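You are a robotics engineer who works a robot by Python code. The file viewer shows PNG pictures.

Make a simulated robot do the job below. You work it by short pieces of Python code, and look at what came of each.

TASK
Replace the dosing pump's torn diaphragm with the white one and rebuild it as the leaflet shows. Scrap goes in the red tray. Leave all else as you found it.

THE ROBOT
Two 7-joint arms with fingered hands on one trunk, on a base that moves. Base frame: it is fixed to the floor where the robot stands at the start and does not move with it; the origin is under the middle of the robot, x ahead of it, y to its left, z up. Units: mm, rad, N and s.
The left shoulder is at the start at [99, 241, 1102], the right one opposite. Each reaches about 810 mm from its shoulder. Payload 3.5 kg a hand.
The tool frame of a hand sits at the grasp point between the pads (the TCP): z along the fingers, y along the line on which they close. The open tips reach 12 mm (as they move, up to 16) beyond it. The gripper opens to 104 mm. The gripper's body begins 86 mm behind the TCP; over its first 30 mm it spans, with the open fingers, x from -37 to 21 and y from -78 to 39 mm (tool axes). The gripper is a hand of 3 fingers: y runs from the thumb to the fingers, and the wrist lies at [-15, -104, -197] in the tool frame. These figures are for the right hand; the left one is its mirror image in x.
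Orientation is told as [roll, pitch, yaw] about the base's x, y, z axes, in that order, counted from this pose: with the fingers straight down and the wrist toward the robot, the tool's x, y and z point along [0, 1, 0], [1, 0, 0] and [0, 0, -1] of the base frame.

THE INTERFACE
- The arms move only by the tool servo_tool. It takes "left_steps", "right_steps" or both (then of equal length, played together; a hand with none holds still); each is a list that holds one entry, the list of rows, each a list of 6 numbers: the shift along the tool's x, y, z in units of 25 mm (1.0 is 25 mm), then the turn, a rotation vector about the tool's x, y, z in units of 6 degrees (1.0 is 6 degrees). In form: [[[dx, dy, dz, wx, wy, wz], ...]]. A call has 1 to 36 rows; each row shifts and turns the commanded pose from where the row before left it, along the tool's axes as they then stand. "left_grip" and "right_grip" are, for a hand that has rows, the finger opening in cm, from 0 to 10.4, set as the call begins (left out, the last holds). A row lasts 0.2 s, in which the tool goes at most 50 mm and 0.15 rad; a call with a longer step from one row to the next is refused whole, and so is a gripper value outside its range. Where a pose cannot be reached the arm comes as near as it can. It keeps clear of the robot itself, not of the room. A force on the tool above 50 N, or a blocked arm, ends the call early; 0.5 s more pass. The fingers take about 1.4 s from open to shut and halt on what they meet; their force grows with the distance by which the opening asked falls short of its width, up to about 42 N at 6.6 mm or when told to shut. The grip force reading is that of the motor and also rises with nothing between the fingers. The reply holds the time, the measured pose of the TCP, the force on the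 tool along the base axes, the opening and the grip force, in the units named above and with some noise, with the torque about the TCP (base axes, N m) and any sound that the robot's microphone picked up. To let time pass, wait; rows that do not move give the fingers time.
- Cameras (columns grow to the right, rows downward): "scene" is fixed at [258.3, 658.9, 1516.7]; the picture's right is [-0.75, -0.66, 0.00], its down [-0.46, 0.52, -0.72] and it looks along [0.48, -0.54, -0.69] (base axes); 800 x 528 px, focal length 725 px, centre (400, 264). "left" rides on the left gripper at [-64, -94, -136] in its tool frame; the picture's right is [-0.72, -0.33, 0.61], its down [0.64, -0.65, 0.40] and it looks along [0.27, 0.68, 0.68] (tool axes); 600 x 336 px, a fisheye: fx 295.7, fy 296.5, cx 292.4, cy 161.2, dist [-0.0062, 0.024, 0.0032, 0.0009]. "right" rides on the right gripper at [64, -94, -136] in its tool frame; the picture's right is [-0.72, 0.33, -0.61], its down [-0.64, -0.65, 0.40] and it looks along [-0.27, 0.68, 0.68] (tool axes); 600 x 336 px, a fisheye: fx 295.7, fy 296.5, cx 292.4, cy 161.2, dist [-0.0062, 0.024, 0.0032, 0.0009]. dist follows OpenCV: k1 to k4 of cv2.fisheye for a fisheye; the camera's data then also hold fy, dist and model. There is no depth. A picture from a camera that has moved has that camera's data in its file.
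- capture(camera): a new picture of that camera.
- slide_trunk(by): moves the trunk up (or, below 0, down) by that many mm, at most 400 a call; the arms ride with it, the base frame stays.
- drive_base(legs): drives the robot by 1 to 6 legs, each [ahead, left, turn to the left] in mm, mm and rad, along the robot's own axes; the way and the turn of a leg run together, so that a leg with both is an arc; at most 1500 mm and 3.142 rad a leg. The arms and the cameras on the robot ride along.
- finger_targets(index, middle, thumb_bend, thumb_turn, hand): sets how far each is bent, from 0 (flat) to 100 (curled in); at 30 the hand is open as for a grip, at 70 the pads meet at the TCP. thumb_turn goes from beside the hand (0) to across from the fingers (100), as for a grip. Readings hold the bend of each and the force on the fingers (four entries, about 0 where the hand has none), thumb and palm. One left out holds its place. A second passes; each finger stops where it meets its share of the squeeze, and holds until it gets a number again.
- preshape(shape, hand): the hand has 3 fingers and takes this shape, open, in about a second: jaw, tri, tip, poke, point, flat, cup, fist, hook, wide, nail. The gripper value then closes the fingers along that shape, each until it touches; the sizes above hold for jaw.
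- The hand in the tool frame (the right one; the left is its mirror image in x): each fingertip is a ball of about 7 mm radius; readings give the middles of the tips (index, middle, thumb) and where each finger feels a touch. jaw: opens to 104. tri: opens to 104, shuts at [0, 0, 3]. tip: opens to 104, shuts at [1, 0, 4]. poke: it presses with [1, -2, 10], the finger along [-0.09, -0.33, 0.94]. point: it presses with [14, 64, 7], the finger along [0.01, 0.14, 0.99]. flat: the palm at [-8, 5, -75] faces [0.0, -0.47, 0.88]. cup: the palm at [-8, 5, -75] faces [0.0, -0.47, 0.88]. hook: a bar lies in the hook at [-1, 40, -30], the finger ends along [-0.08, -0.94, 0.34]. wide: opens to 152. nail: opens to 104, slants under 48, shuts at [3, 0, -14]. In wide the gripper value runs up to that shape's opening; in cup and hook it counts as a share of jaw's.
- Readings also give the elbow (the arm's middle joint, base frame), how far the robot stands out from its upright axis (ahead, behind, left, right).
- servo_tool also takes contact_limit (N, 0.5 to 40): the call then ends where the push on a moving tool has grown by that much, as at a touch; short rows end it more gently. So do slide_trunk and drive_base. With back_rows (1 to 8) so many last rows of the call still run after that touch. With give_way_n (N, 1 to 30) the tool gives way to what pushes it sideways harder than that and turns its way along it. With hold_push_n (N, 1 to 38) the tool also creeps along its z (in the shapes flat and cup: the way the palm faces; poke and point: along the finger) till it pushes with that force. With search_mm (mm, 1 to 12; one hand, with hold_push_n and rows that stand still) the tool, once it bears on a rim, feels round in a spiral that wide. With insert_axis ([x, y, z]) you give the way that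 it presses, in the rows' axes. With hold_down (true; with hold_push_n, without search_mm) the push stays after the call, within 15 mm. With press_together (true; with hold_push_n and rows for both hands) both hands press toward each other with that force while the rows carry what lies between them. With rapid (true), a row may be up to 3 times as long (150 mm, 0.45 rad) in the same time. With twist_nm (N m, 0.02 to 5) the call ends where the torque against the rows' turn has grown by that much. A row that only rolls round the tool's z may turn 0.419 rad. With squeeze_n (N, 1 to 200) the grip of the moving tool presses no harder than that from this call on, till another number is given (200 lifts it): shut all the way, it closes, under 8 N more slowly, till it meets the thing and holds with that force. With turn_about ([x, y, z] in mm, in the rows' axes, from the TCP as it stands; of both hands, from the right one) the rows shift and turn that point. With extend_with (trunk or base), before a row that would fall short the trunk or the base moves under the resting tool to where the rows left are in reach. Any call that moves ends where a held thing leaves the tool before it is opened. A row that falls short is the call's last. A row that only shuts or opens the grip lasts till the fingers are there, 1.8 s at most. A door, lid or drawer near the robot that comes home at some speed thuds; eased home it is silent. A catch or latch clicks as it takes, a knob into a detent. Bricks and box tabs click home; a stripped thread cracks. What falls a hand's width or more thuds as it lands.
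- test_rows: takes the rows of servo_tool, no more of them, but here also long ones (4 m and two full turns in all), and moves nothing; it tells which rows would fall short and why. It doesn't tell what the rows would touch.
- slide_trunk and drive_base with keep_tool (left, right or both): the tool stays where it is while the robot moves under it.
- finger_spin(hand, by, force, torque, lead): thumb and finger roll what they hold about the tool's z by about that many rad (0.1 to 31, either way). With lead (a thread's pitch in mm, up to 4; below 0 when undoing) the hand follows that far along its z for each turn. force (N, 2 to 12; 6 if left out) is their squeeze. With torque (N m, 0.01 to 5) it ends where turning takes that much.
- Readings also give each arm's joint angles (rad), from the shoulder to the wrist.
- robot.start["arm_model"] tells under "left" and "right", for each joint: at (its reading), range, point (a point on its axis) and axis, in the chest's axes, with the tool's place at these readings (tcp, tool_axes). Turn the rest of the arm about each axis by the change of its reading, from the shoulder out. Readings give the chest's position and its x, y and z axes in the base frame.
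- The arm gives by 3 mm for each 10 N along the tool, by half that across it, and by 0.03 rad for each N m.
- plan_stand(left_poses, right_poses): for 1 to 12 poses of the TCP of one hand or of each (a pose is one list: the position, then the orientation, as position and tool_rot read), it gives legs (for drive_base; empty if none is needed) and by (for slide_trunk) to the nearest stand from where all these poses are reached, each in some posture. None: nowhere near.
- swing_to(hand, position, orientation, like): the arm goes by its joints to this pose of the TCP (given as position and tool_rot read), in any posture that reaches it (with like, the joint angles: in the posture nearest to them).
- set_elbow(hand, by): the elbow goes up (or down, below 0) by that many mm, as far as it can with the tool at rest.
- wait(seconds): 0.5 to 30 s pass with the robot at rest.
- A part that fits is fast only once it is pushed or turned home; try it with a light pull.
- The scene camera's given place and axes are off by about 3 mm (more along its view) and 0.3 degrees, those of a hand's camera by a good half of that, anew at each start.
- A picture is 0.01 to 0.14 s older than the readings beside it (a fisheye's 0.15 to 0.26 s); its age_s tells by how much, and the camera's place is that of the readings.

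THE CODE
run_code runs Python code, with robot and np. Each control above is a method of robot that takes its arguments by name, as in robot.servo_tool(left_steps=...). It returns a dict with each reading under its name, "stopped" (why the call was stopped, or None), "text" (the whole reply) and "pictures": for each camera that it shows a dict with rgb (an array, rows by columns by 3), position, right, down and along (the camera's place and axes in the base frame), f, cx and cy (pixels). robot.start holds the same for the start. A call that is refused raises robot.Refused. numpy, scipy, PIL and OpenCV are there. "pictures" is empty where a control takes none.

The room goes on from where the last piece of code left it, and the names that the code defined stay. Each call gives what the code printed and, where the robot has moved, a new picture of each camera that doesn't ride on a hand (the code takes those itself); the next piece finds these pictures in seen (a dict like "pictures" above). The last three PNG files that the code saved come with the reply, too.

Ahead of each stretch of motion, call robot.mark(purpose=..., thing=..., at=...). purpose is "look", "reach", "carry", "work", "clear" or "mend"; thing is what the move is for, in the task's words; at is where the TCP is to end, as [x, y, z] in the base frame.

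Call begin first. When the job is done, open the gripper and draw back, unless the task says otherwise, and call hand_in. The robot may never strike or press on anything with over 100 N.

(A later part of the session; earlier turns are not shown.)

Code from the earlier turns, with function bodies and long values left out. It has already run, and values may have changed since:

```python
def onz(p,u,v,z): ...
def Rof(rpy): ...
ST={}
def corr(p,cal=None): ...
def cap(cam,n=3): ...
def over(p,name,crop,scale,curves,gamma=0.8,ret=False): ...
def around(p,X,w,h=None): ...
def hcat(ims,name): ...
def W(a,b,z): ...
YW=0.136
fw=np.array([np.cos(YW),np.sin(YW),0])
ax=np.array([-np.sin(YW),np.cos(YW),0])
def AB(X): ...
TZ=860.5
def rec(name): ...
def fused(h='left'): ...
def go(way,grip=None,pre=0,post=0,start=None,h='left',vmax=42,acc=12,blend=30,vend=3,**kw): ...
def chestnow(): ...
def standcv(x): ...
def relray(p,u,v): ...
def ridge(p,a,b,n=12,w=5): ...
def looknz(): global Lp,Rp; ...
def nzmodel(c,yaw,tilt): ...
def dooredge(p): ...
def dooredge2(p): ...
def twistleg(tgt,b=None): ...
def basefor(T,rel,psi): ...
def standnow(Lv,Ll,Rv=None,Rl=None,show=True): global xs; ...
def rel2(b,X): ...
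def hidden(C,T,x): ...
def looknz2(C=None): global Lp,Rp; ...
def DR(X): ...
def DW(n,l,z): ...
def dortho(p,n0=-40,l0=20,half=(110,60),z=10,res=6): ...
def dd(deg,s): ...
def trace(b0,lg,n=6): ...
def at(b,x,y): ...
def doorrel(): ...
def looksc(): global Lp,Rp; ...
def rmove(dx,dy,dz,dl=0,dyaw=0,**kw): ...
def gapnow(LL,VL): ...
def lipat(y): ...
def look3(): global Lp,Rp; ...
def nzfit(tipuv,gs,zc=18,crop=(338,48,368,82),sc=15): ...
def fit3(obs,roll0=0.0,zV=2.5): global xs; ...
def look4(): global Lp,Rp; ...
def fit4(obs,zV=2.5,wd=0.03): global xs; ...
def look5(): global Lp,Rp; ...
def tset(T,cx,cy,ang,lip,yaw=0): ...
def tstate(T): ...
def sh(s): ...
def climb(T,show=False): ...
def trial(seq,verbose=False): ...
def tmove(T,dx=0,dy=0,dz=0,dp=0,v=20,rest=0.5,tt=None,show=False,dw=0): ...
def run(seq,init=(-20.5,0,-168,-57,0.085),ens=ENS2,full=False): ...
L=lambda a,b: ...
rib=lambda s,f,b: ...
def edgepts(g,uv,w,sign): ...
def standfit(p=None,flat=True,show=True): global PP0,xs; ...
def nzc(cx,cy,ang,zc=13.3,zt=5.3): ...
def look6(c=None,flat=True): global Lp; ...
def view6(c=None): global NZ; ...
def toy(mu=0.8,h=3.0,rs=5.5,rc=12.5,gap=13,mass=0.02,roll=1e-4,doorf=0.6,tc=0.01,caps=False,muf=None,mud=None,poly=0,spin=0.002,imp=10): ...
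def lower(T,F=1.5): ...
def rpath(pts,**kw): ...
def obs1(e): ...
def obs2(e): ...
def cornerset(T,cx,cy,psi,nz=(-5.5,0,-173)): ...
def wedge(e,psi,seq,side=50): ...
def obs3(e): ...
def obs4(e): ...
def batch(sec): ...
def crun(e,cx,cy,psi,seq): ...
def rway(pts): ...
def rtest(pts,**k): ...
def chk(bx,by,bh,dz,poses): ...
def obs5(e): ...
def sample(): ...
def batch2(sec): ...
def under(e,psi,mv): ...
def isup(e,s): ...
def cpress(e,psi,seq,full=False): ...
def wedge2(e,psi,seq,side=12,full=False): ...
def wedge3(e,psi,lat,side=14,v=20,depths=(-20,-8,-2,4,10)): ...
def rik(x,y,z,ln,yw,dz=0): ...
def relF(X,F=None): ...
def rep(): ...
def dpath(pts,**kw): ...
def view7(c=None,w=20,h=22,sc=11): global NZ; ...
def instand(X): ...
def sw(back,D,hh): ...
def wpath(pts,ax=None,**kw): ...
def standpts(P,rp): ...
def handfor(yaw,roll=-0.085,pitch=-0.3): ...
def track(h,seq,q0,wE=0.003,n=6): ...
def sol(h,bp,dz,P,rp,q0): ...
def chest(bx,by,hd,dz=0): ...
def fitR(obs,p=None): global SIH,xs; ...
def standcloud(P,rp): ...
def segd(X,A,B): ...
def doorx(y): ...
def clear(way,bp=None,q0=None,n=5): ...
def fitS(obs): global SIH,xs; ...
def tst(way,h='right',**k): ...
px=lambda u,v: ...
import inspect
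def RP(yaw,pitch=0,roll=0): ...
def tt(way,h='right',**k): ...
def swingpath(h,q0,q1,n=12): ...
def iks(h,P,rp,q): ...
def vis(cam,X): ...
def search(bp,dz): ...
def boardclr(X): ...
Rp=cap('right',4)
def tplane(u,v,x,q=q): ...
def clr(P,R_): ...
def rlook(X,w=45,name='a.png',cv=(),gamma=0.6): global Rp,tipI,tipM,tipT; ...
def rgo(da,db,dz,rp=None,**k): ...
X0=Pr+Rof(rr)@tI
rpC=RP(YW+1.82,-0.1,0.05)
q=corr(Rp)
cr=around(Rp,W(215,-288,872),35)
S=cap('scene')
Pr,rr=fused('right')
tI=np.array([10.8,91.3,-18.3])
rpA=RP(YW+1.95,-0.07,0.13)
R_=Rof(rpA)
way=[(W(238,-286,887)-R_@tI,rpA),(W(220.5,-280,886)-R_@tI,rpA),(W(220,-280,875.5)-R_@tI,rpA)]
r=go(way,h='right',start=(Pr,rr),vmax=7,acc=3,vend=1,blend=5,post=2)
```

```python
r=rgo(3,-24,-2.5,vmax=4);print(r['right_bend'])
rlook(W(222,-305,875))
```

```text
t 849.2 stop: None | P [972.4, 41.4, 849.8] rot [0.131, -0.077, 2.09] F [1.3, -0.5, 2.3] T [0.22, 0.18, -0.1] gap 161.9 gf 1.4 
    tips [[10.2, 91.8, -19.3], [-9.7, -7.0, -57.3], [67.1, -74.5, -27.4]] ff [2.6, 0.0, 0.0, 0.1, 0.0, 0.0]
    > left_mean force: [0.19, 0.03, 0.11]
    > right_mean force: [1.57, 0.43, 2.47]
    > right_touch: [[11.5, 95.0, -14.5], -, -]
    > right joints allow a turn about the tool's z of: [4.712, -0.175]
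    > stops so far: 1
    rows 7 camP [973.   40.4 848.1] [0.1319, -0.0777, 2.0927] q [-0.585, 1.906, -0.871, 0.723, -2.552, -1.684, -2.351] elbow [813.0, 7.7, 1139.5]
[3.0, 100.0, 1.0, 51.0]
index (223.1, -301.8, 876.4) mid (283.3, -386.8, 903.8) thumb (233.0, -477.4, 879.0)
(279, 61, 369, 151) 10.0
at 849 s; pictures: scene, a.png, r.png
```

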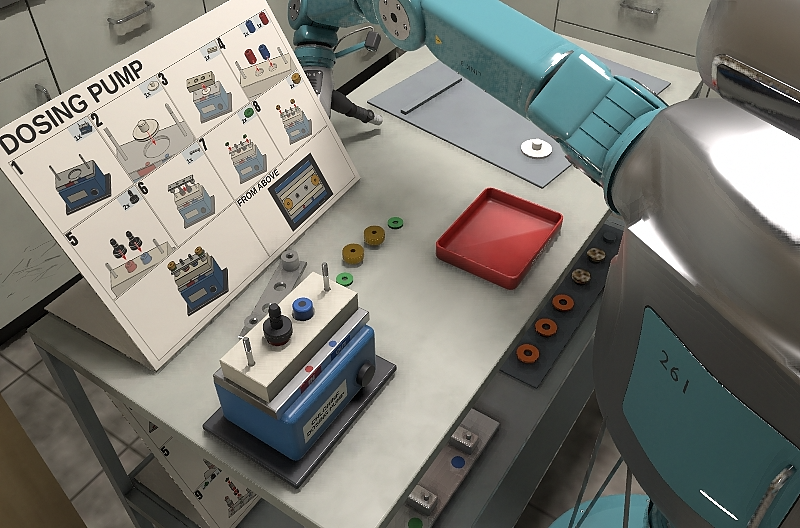

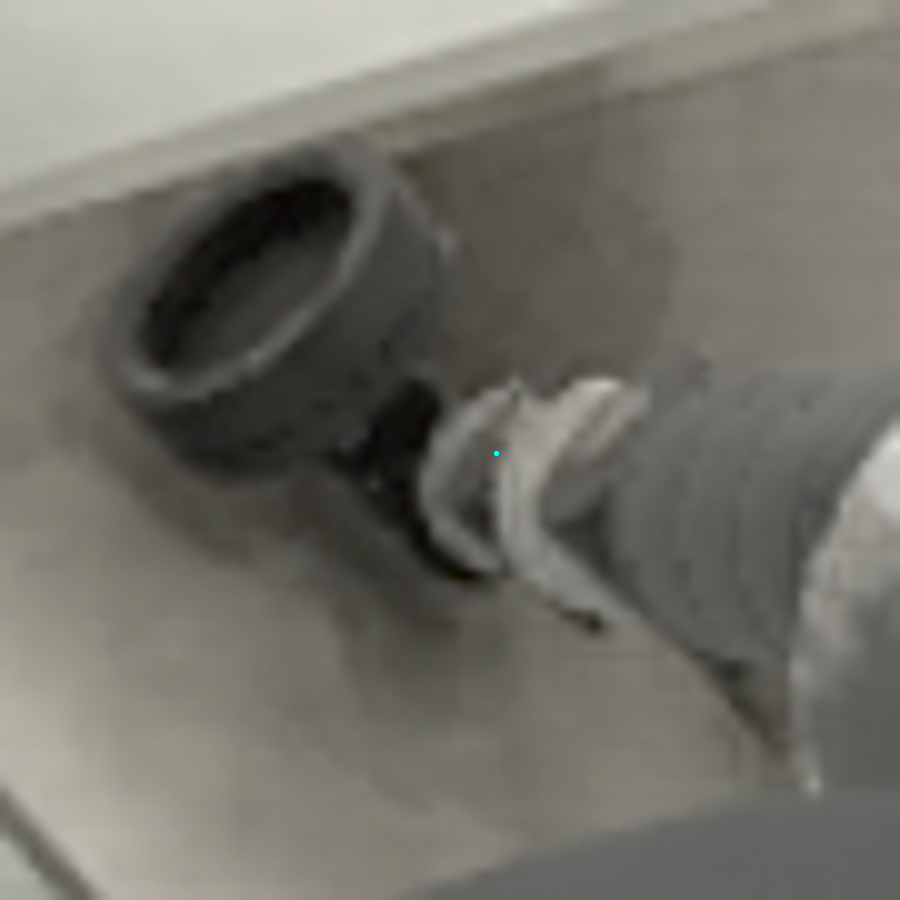

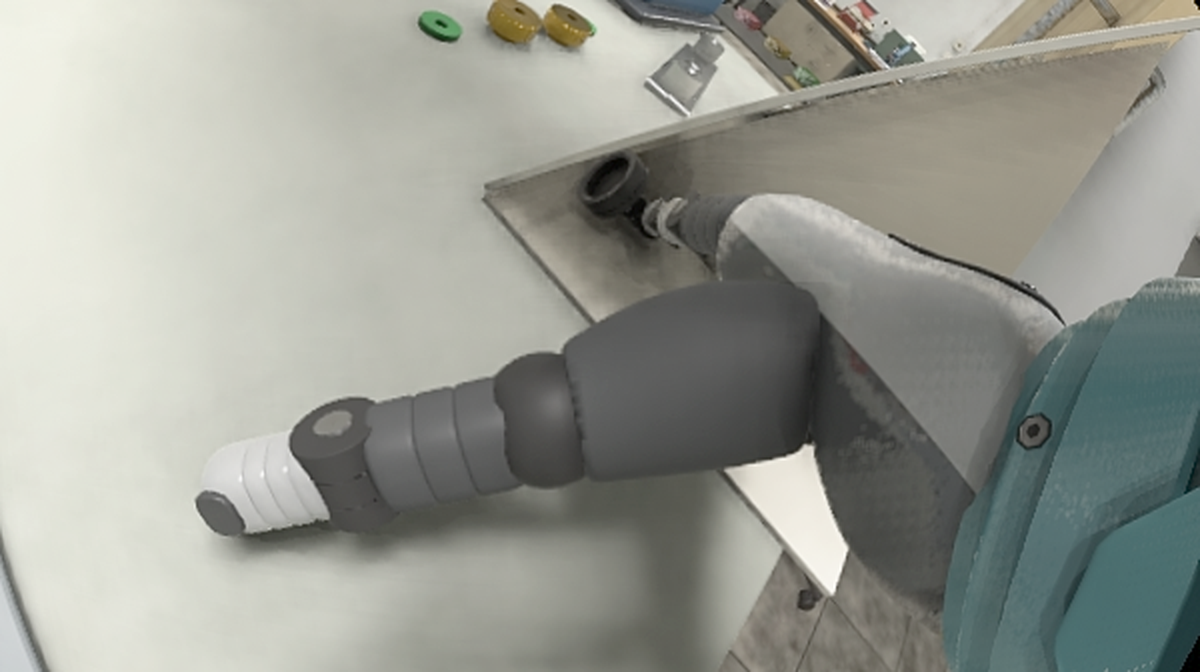

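```python
Pr,rr=fused('right');R_=Rof(rpA)
way=[(W(225,-301,887)-R_@tI,rpA),(W(226,-286,888)-R_@tI,rpA)]
r=go(way,h='right',start=(Pr,rr),vmax=7,acc=3,vend=1,blend=5,post=2);print(r['right_bend'])
rlook(W(215,-305,875))
```

```text
t 851.1 stop: None | P [973.5, 55.2, 861.8] rot [0.13, -0.058, 2.095] F [-0.5, 0.1, 0.4] T [-0.03, 0.0, 0.0] gap 159.3 gf 0.1 
    tips [[11.0, 90.2, -17.2], [-9.7, -7.0, -57.3], [67.1, -74.5, -27.4]] ff [0.0, 0.1, 0.1, 0.0, 0.0, 0.1]
    > left_mean force: [0.13, 0.07, 0.29]
    > right_mean force: [-0.45, 0.08, -0.2]
    > right joints allow a turn about the tool's z of: [4.712, -0.349]
    > stops so far: 1
    rows 7 camP [973.7  55.6 859.8] [0.1311, -0.0568, 2.0935] q [-0.546, 1.976, -0.911, 0.794, -2.536, -1.648, -2.34] elbow [812.8, 19.5, 1161.2]
[5.0, 100.0, 1.0, 51.0]
index (225.2, -288.9, 884.4) mid (285.8, -371.5, 915.8) thumb (236.0, -462.7, 892.4)
(253, 65, 343, 155) 10.0
at 851 s; pictures: scene, a.png, r.png
```

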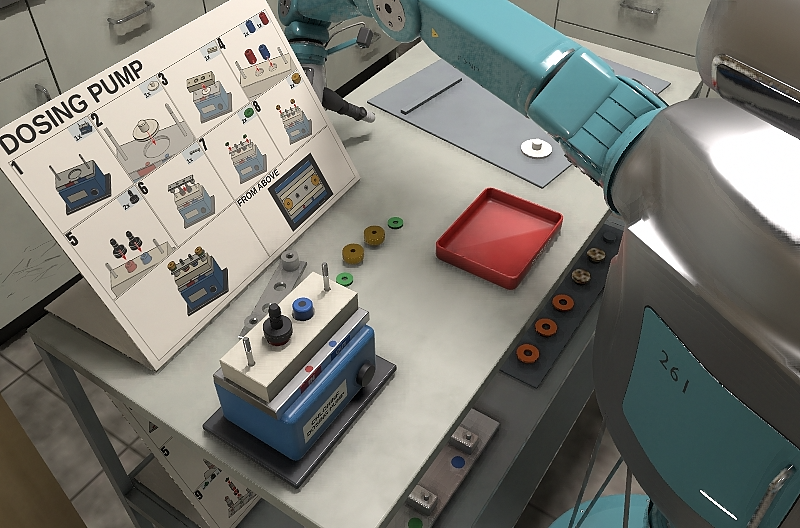

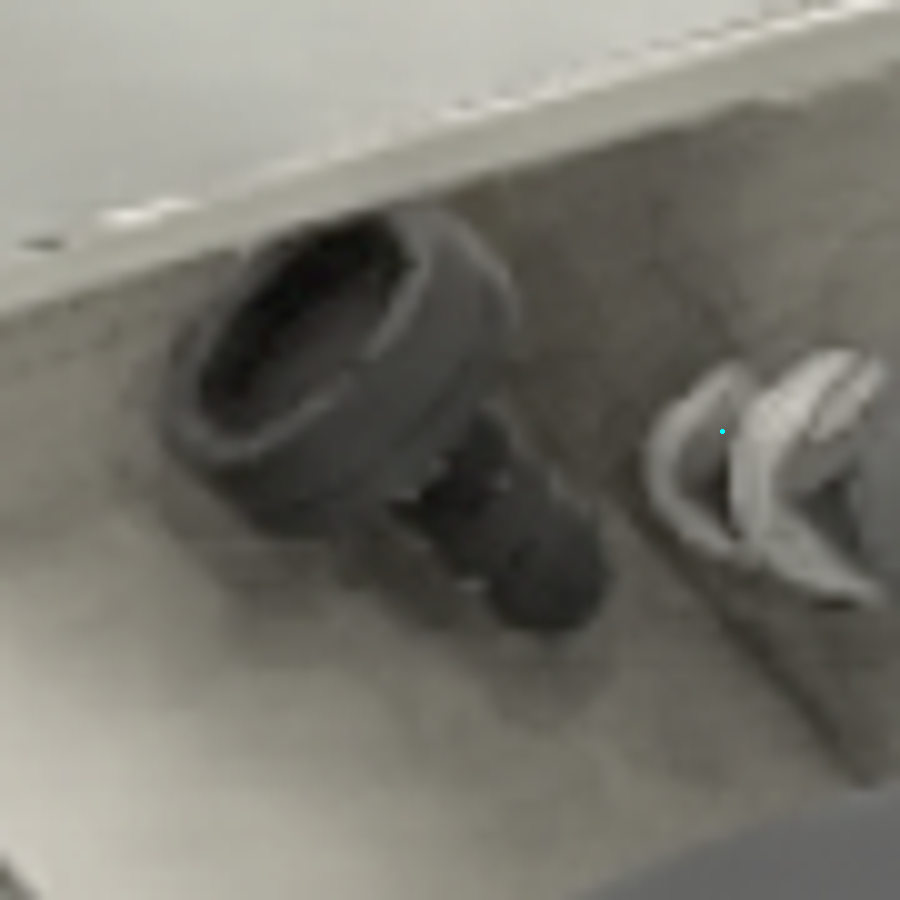

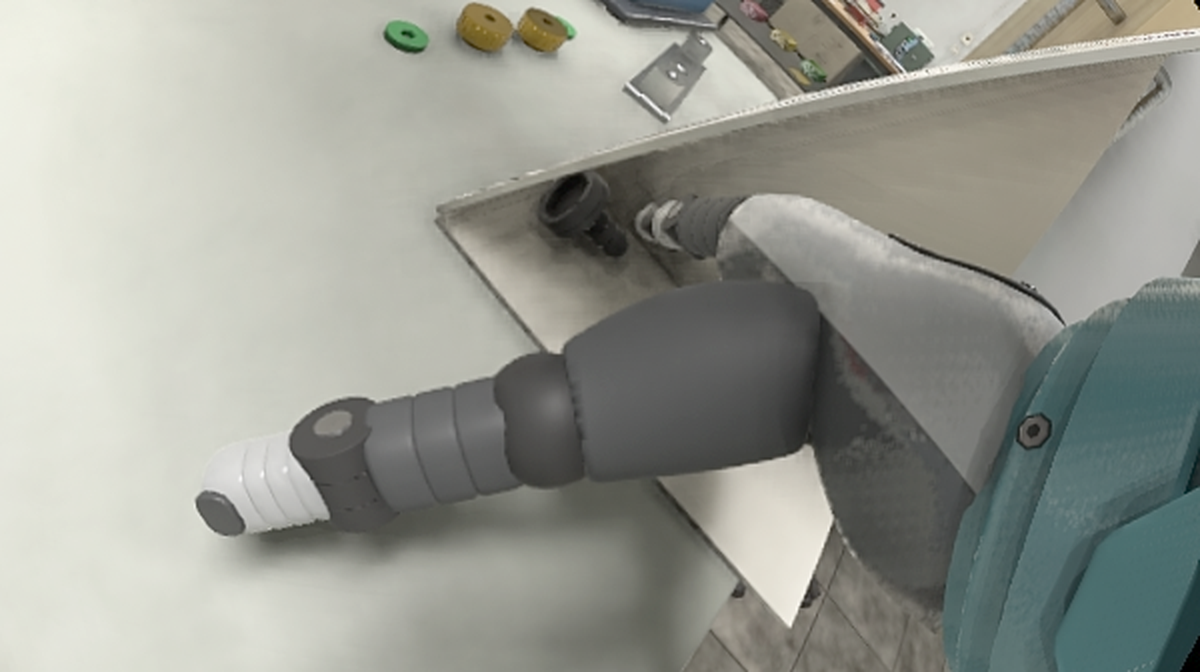

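```python
q=corr(Rp)
def nozc(C,d):
    d=np.array(d)/np.linalg.norm(d);u=np.cross(d,[0,0,1.]);u/=np.linalg.norm(u);v=np.cross(d,u);t=np.linspace(0,2*np.pi,40)[:,None];cc=np.cos(t)*u+np.sin(t)*v
    return [np.vstack([C+12.5*cc,C+12*d+12.5*cc]),np.vstack([C+s*d+5.5*cc for s in (31,)]),C+9.7*cc]
ims=[];cr=(253,65,343,155)
for zc,zt_ in [(875,875),(877.5,868.5)]:
    C=onz(q,253+30,65+32.5,zc);T=onz(q,253+54.5,65+56.5,zt_);print(AB(C),AB(T),np.linalg.norm(T-C))
    ims.append(over(Rp,None,(258,75,328,145),10,nozc(C,T-C),gamma=0.6))
hcat(ims,'a.png');print(AB(onz(q,438/2-.5,220/2-.5,TZ)))
```

```text
(200.8, -309.3, 875.0) (226.2, -305.3, 875.0) 25.6917289276968
(202.1, -312.8, 877.5) (224.2, -296.0, 868.5) 29.220389335282007
(185.3, -354.9, 860.5)
at 851 s; pictures: a.png
```

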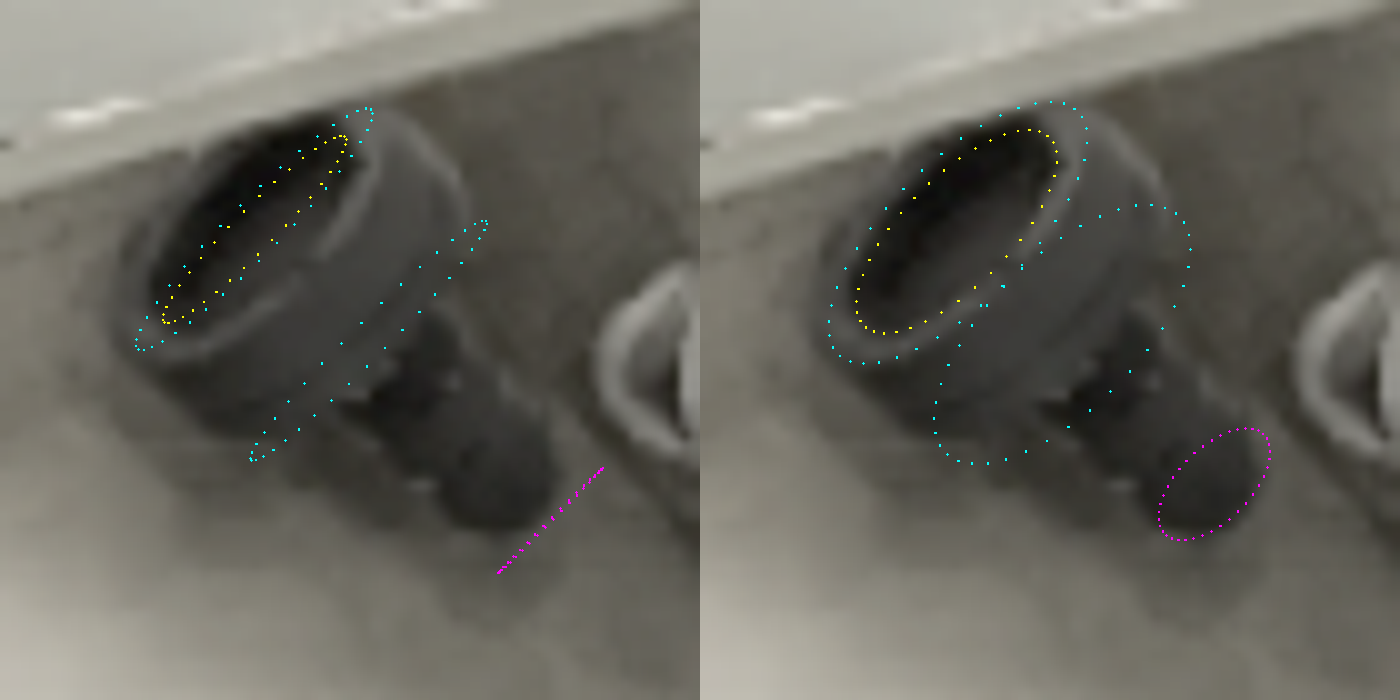

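```python
def rtip(pts,**k):
    "pts: (a,b,z[,rp]) of the right index tip"
    Pr,rr=fused('right');tI=np.array(ST['right_fingertips'][0]);w=[]
    rp=rr
    for p_ in pts:
        if len(p_)>3: rp=p_[3]
        w.append((W(*p_[:3])-Rof(rp)@tI,rp))
    return go(w,h='right',start=(Pr,rr),**dict(dict(vmax=5,acc=3,vend=1,blend=4,post=2),**k))
r=rtip([(213,-290.5,884),(213.5,-292,877),(221,-305,878.5),(231,-312,880.5),(241,-315,881)])
rlook(W(232,-318,875))
```

```text
t 854.2 stop: None | P [993.5, 33.1, 859.0] rot [0.13, -0.058, 2.095] F [-0.5, 0.0, -0.7] T [-0.01, -0.02, 0.0] gap 156.7 gf 0.1 
    tips [[9.7, 87.9, -14.6], [-9.7, -7.0, -57.3], [67.1, -74.5, -27.4]] ff [0.0, 0.0, 0.1, 0.0, 0.1, 0.1]
    > left_mean force: [-0.1, -0.01, -0.31]
    > right_mean force: [0.08, 0.32, 0.07]
    > right joints allow a turn about the tool's z of: [0.0, 0.0]
    > stops so far: 1
    rows 13 camP [993.4  32.4 857.3] [0.1303, -0.0561, 2.092] q [-0.892, 1.808, -0.525, 0.41, -2.597, -1.817, -2.243] elbow [817.1, -0.6, 1101.5]
index (243.3, -315.8, 878.9) mid (302.2, -396.8, 913.2) thumb (252.3, -488.0, 889.7)
(264, 60, 354, 150) 10.0
at 854 s; pictures: scene, a.png, r.png
```

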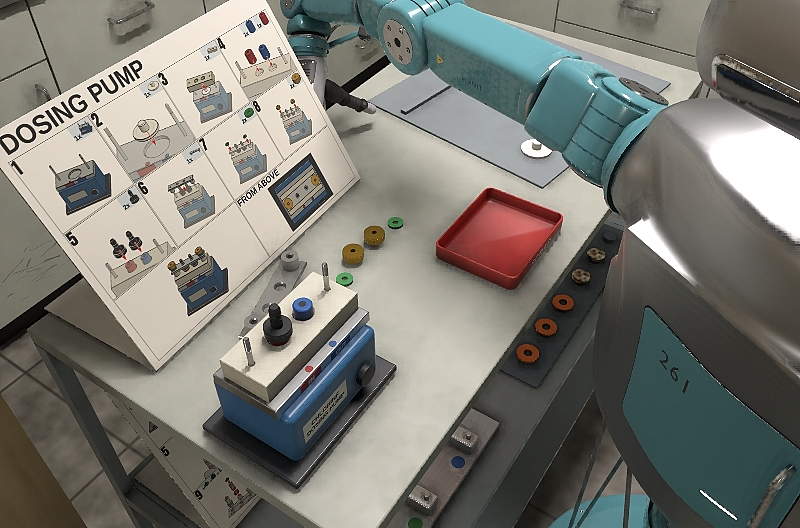

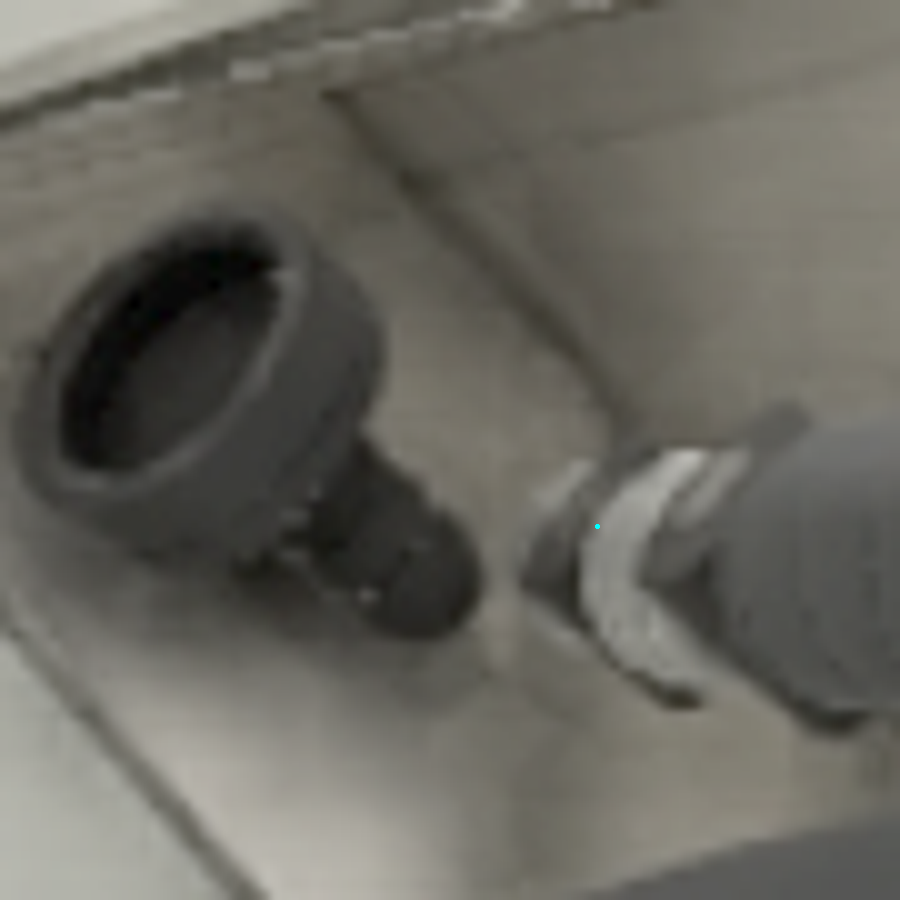

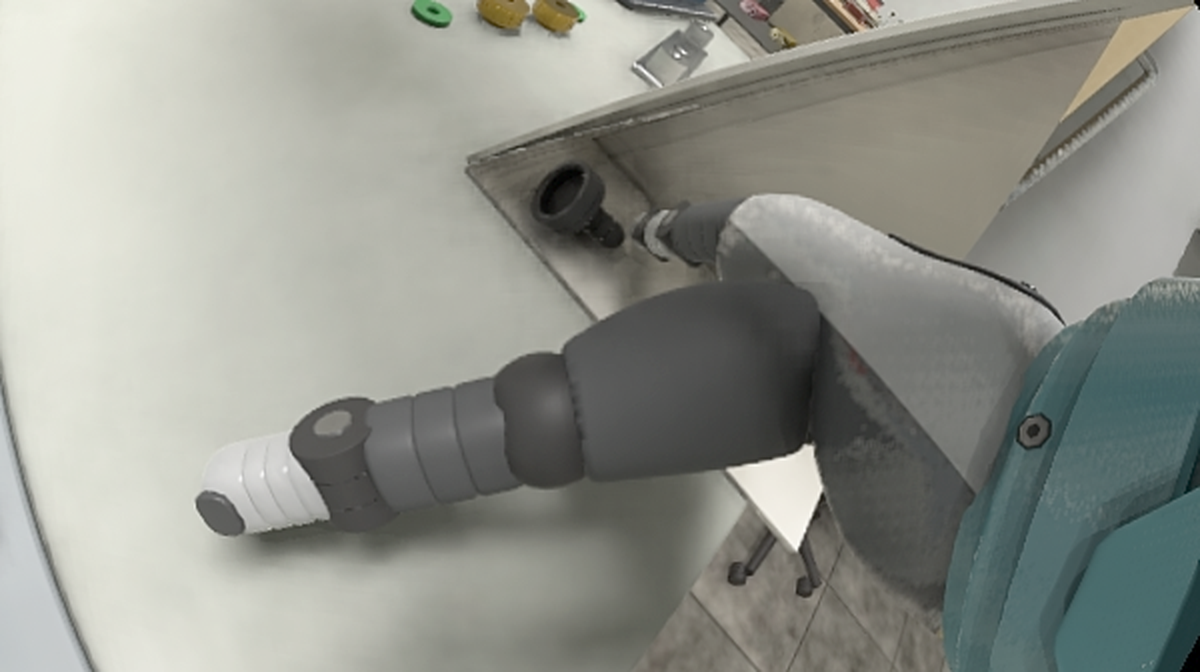

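```python
def nozfit(uvC,uvT,z0=TZ+2,name='a.png'):
    global NC,NT
    q=corr(Rp);NC=onz(q,uvC[0]-.5,uvC[1]-.5,z0+15);NT=onz(q,uvT[0]-.5,uvT[1]-.5,z0+6.5);d=np.array(AB(NT))-AB(NC)
    print('open face',AB(NC),'tip',AB(NT),'len',np.linalg.norm(d).round(1),'axis angle',np.arctan2(d[1],d[0]).round(2))
    over(Rp,name,around(Rp,(NC+NT)/2,40),10,nozc(NC,NT-NC),gamma=0.6)
nozfit((264+17,60+35),(264+42,60+57.5));print(AB(onz(corr(Rp),468/2-.5,170/2-.5,TZ)),AB(onz(corr(Rp),797/2-.5,551/2-.5,TZ+2)))
```

```text
open face (216.6, -341.9, 877.5) tip (237.4, -324.2, 869.0) len 28.6 axis angle 0.71
(186.6, -355.4, 860.5) (373.8, -349.3, 862.5)
at 854 s; pictures: a.png
```

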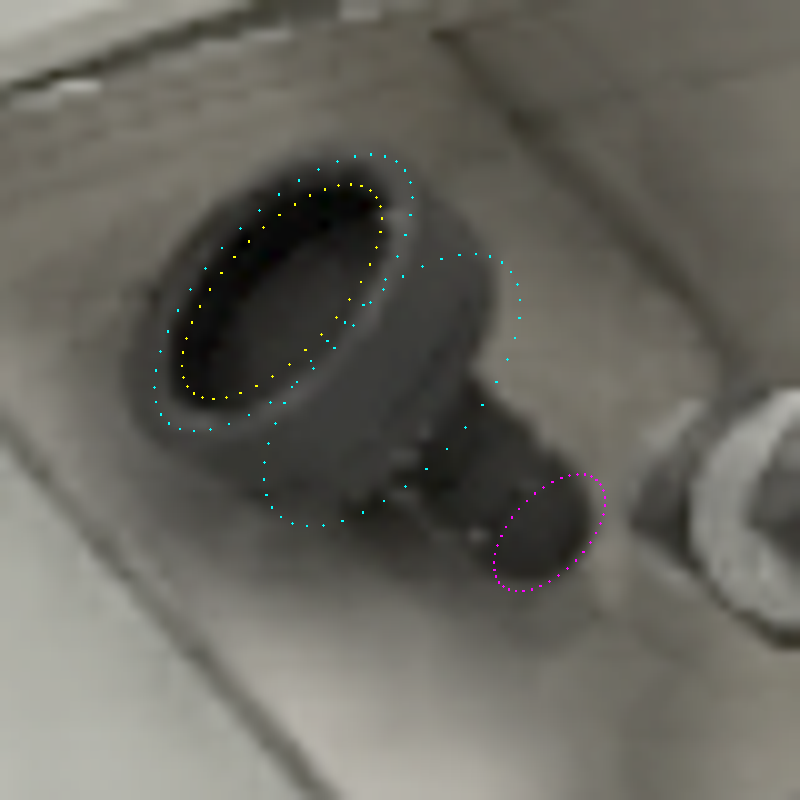

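```python
rp1=RP(YW+1.9,0.0,0.1);rp2=RP(YW+1.75,0.25,0.05)
r=rtip([(236,-312,880),(225,-313,878,rp1),(224.5,-318,873.5),(229,-345,873),(235,-382,872,rp2)],vmax=7)
rlook(W(232,-390,872),w=55)
```

```text
t 859.9 stop: None | P [983.4, -42.4, 878.6] rot [0.049, 0.243, 1.901] F [1.1, 0.0, 1.0] T [0.03, 0.0, -0.02] gap 157.4 gf 0.3 
    tips [[11.1, 87.9, -14.7], [-9.7, -7.0, -57.3], [67.1, -74.5, -27.4]] ff [0.1, 0.0, 0.0, 0.0, 0.0, 0.0]
    > left_mean force: [0.39, 0.45, -0.19]
    > right_mean force: [-0.22, 0.18, -0.19]
    > right joints allow a turn about the tool's z of: [1.92, -0.873]
    > stops so far: 1
    rows 26 camP [981.4 -43.1 878.8] [0.0483, 0.2428, 1.8995] q [-0.394, 2.143, -1.384, 1.108, -2.374, -1.386, -2.496] elbow [798.1, 30.0, 1215.4]
index (234.2, -381.3, 872.4) mid (271.8, -457.8, 935.5) thumb (208.2, -542.7, 926.4)
(258, 61, 368, 171) 8.181818181818182
at 860 s; pictures: scene, a.png, r.png
```

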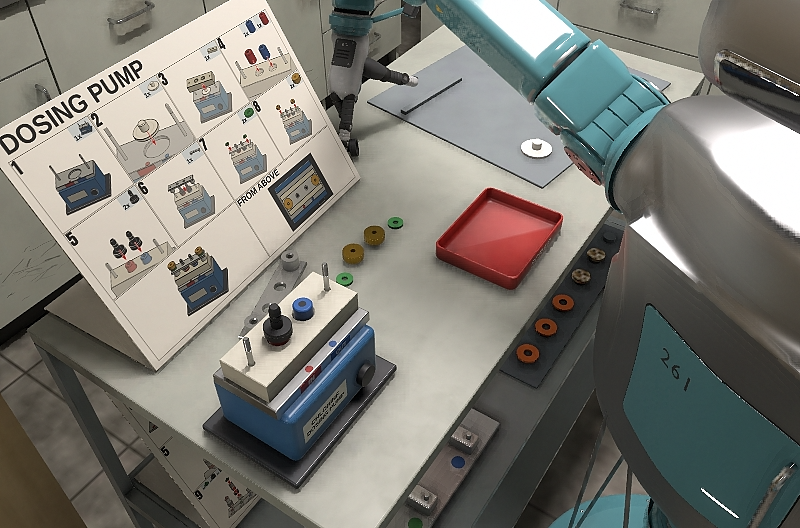

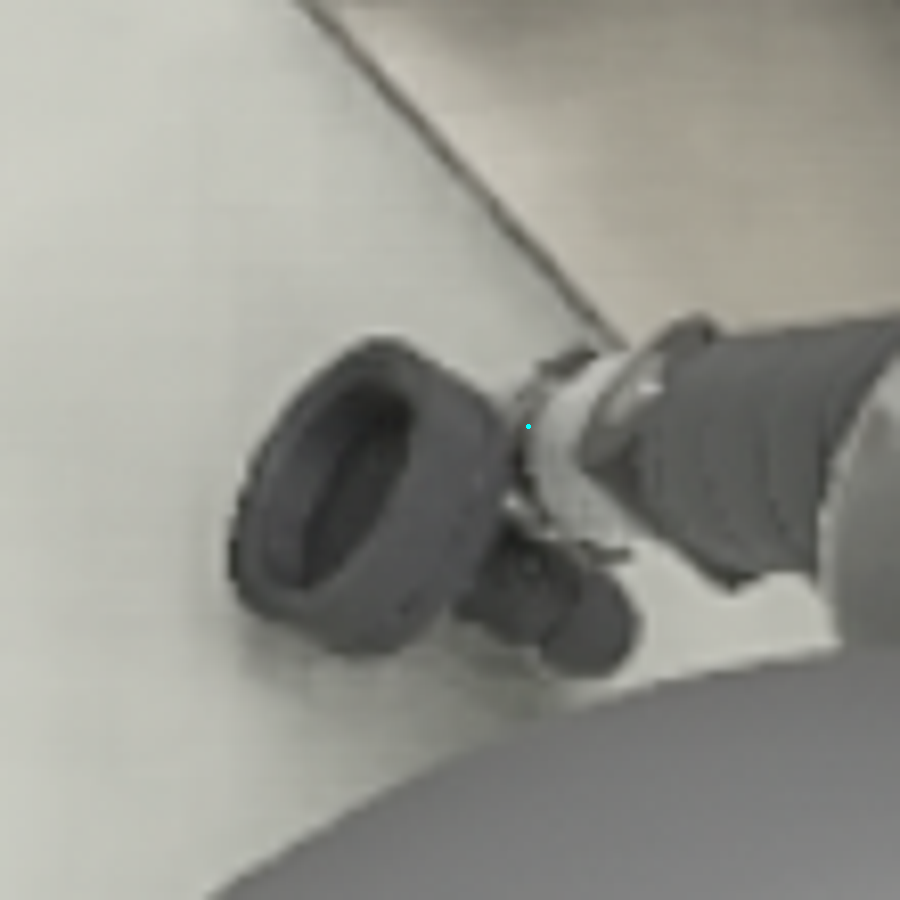

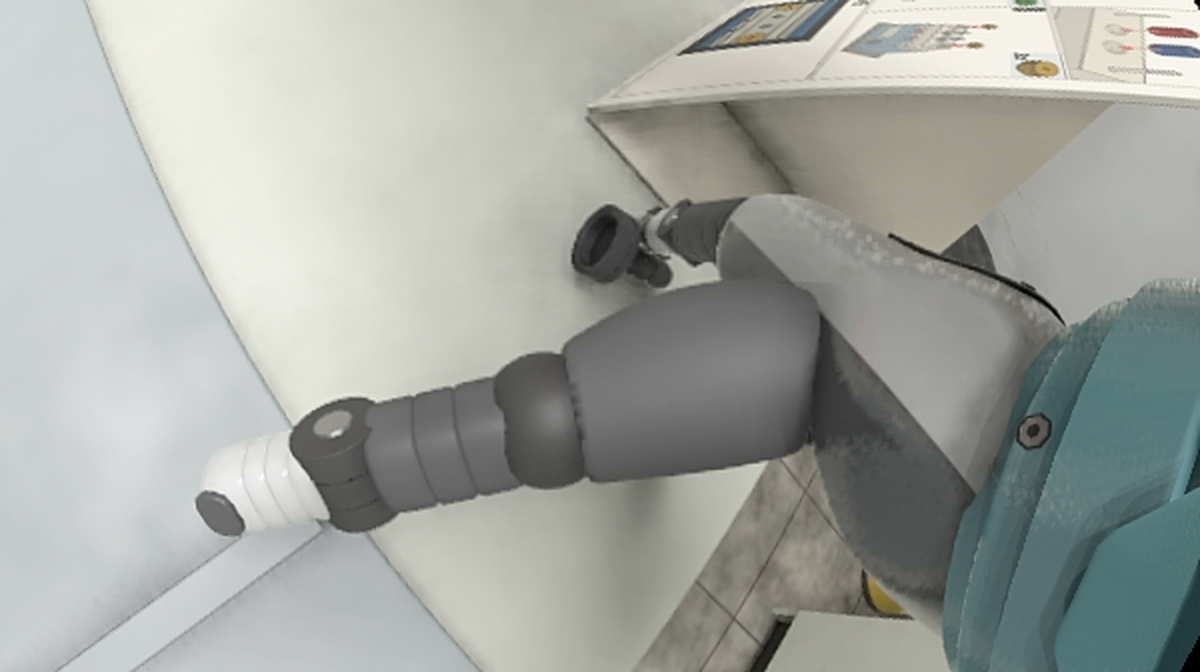

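```python
nozfit((297.7,120.9),(330.1,136.8),TZ)
cp,cR=chestnow();q0=np.array(ST['right_joint angles'])
import re
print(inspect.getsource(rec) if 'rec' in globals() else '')
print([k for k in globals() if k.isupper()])
```

```text
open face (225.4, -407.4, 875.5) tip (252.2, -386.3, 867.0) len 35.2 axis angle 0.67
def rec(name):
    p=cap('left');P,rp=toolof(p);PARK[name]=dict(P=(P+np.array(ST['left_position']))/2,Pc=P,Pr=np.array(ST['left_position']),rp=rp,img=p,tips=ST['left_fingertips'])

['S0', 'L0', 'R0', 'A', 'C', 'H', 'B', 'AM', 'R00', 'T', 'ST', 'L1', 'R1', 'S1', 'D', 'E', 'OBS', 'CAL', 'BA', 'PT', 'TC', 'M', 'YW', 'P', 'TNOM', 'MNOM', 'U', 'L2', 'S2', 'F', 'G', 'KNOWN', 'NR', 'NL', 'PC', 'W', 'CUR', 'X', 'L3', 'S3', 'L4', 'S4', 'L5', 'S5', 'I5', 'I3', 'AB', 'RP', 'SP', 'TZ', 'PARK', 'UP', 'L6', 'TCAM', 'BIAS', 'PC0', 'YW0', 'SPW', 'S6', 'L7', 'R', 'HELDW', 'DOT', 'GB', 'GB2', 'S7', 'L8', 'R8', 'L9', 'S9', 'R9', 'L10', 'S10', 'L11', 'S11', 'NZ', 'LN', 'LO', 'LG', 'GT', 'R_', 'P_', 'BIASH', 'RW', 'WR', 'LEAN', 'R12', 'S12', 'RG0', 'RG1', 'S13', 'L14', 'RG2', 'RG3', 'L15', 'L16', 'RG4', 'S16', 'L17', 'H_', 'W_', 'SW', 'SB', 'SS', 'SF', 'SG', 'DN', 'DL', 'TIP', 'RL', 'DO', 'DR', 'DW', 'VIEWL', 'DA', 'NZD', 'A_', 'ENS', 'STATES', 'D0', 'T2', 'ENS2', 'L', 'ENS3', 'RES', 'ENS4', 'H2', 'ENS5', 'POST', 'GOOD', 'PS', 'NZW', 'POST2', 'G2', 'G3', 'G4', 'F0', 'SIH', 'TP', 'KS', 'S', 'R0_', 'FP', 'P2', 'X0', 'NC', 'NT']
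at 860 s; pictures: a.png
```

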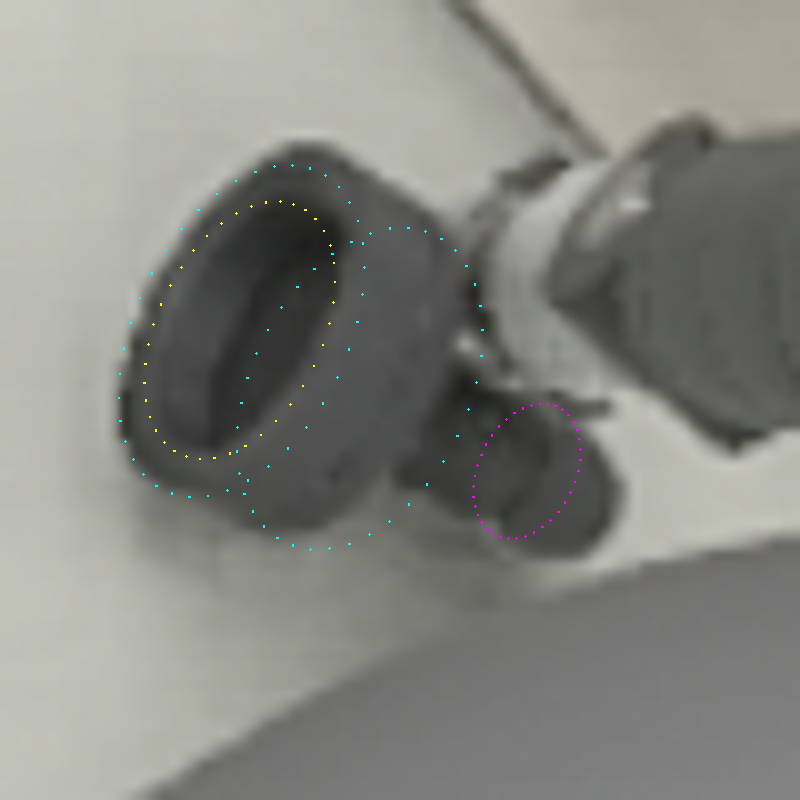

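```python
pts=[]
for k,th in enumerate(np.linspace(0.3,1.5,5)):
    pts.append((184+50*np.cos(th),-381-50*np.sin(th),871.5,RP(YW+1.75-0.3*(k+1)/5,0.25+0.1*(k+1)/5,0.05)))
pts.append((130,-434,871.5,RP(YW+1.3,0.35,0.05)))
r=rtip(pts,vmax=9,blend=8)
rlook(W(120,-440,872),w=55)
```

```text
t 865.0 stop: None | P [848.2, -117.7, 888.1] rot [0.043, 0.354, 1.438] F [0.0, 0.1, 0.3] T [-0.03, -0.01, 0.0] gap 158.3 gf 0.0 
    tips [[11.7, 88.7, -15.8], [-9.7, -7.0, -57.3], [67.1, -74.5, -27.4]] ff [0.0, 0.1, 0.1, 0.0, 0.0, 0.1]
    > left_mean force: [-0.29, 0.06, -0.07]
    > right_mean force: [0.03, 0.16, 0.01]
    > right joints allow a turn about the tool's z of: [1.222, -1.047]
    > stops so far: 1
    rows 23 camP [ 847.6 -118.5  886.4] [0.044, 0.3533, 1.4383] q [-0.258, 2.37, -1.754, 1.819, -2.15, -1.121, -2.663] elbow [762.8, 43.9, 1278.7]
index (130.5, -433.6, 871.8) mid (132.1, -512.7, 943.0) thumb (37.3, -561.2, 941.4)
(254, 55, 364, 165) 8.181818181818182
at 865 s; pictures: scene, a.png, r.png
```

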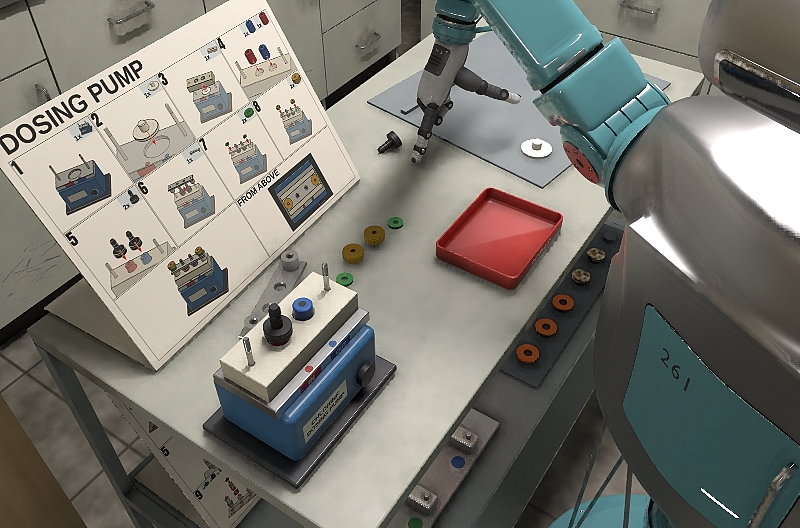

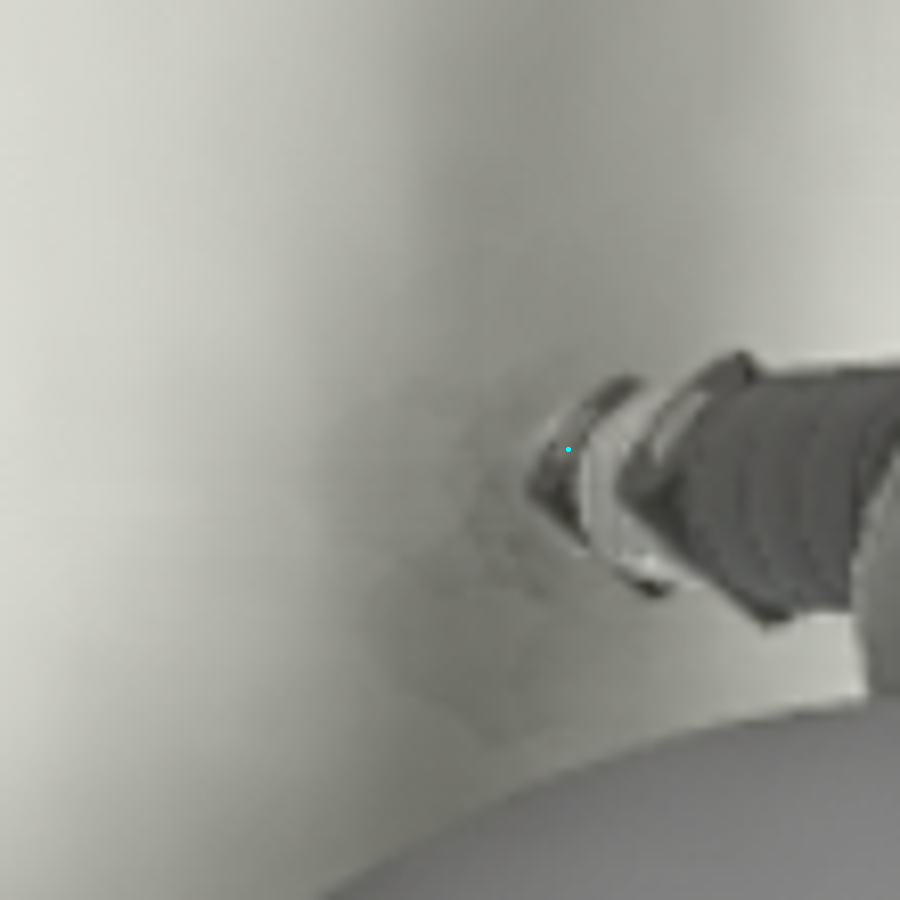

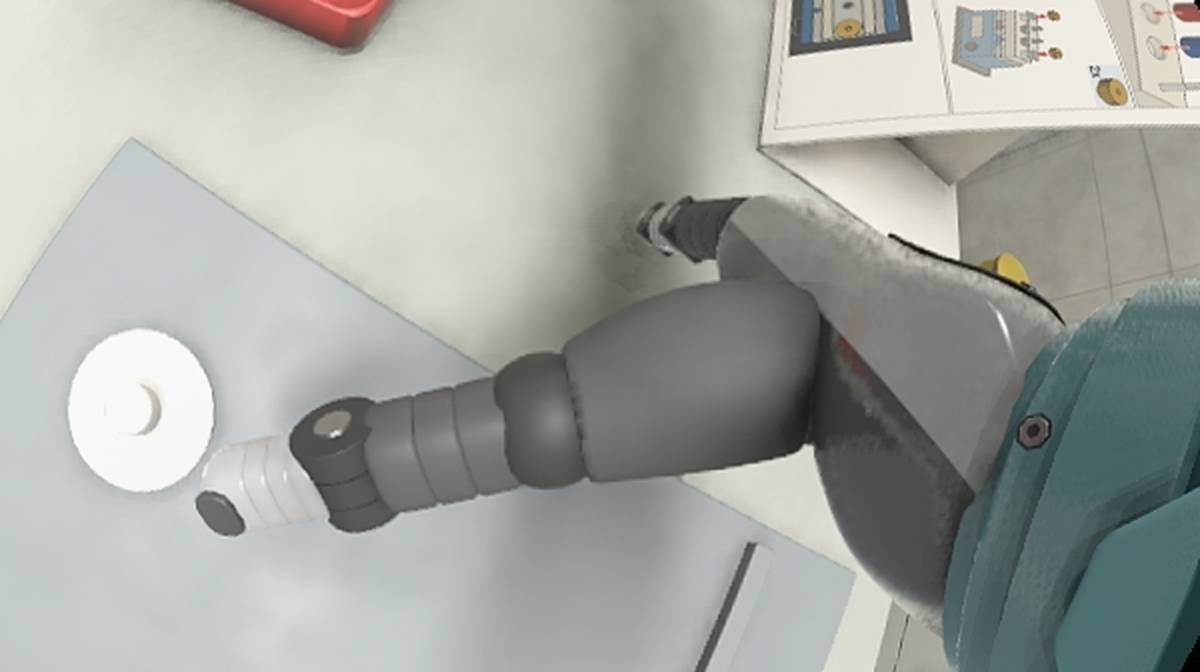

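```python
S=cap('scene',6);RD=Rp
over(S,'a.png',(365,120,415,170),16,[],gamma=0.8)
q=corr(S);print('cap',AB(onz(q,394,141,TZ+12.5)),'tip',AB(onz(q,381,150,TZ+8)))
q=corr(Rp);print('diaph',AB(onz(q,141/2-.5,410/2-.5,TZ+5)),AB(onz(q,68/2-.5,410/2-.5,TZ+5)),AB(onz(q,214/2-.5,410/2-.5,TZ+5)))
over(Rp,'b.png',(25,155,125,255),8,[],gamma=2.5)
```

```text
cap (183.7, -452.6, 873.0) tip (190.8, -426.9, 868.5)
diaph (-5.6, -563.3, 865.5) (-28.5, -573.3, 865.5) (16.3, -553.9, 865.5)
at 865 s; pictures: a.png, b.png
```

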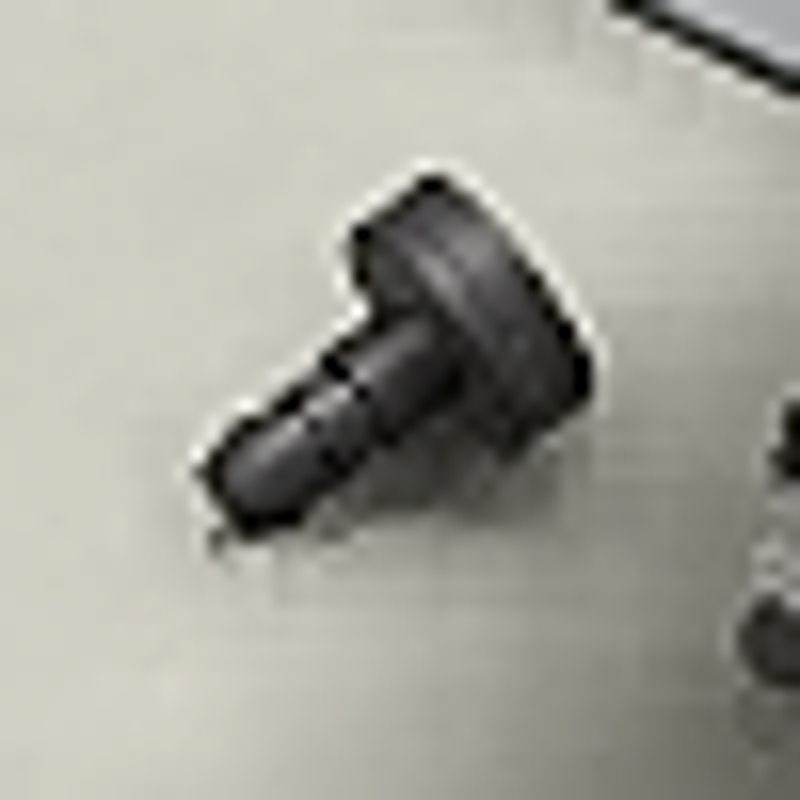

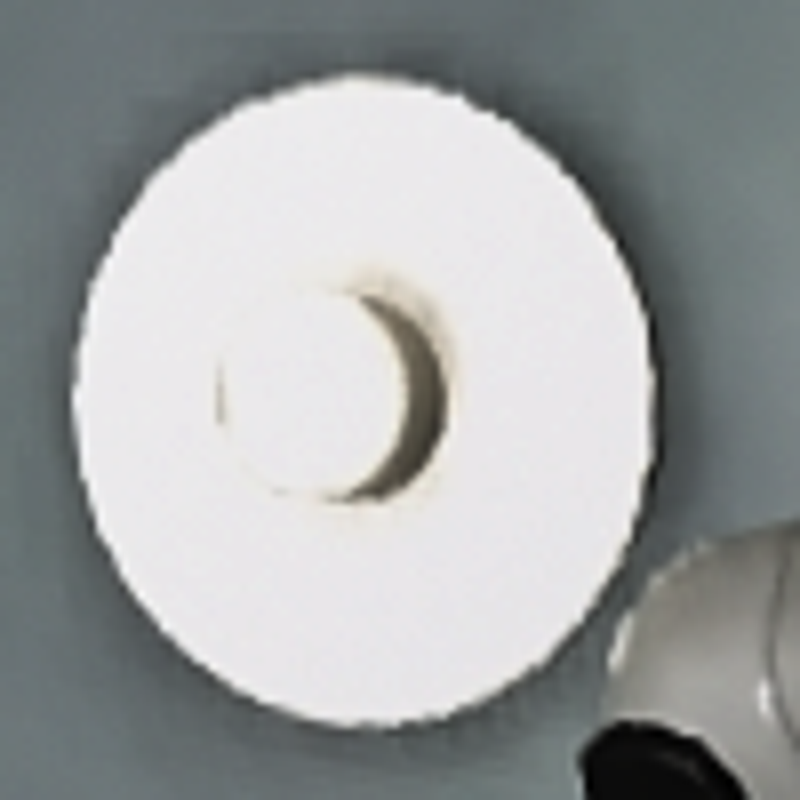

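```python
rp3=RP(YW+1.35,0.25,0.0)
r=rtip([(150,-440,897),(184,-451,901,rp3)],vmax=12,blend=15,acc=5)
rlook(W(186,-445,880),w=45)
```

```text
t 867.3 stop: None | P [908.2, -130.3, 907.6] rot [0.005, 0.249, 1.497] F [0.2, 0.1, -0.2] T [-0.02, 0.0, 0.0] gap 158.3 gf 0.0 
    tips [[11.7, 88.7, -15.8], [-9.7, -7.0, -57.3], [67.1, -74.5, -27.4]] ff [0.0, 0.1, 0.0, 0.0, 0.0, 0.2]
    > left_mean force: [0.33, 0.18, 0.16]
    > right_mean force: [0.2, 0.22, 0.0]
    > right joints allow a turn about the tool's z of: [1.571, -1.047]
    > stops so far: 1
    rows 9 camP [ 908.4 -128.6  907. ] [0.0046, 0.2513, 1.4953] q [-0.168, 2.258, -1.817, 1.501, -2.185, -1.307, -2.587] elbow [774.4, 11.4, 1263.6]
index (183.2, -451.7, 900.7) mid (186.3, -536.9, 964.5) thumb (95.5, -591.2, 952.6)
(266, 69, 356, 159) 10.0
at 867 s; pictures: scene, a.png, r.png
```

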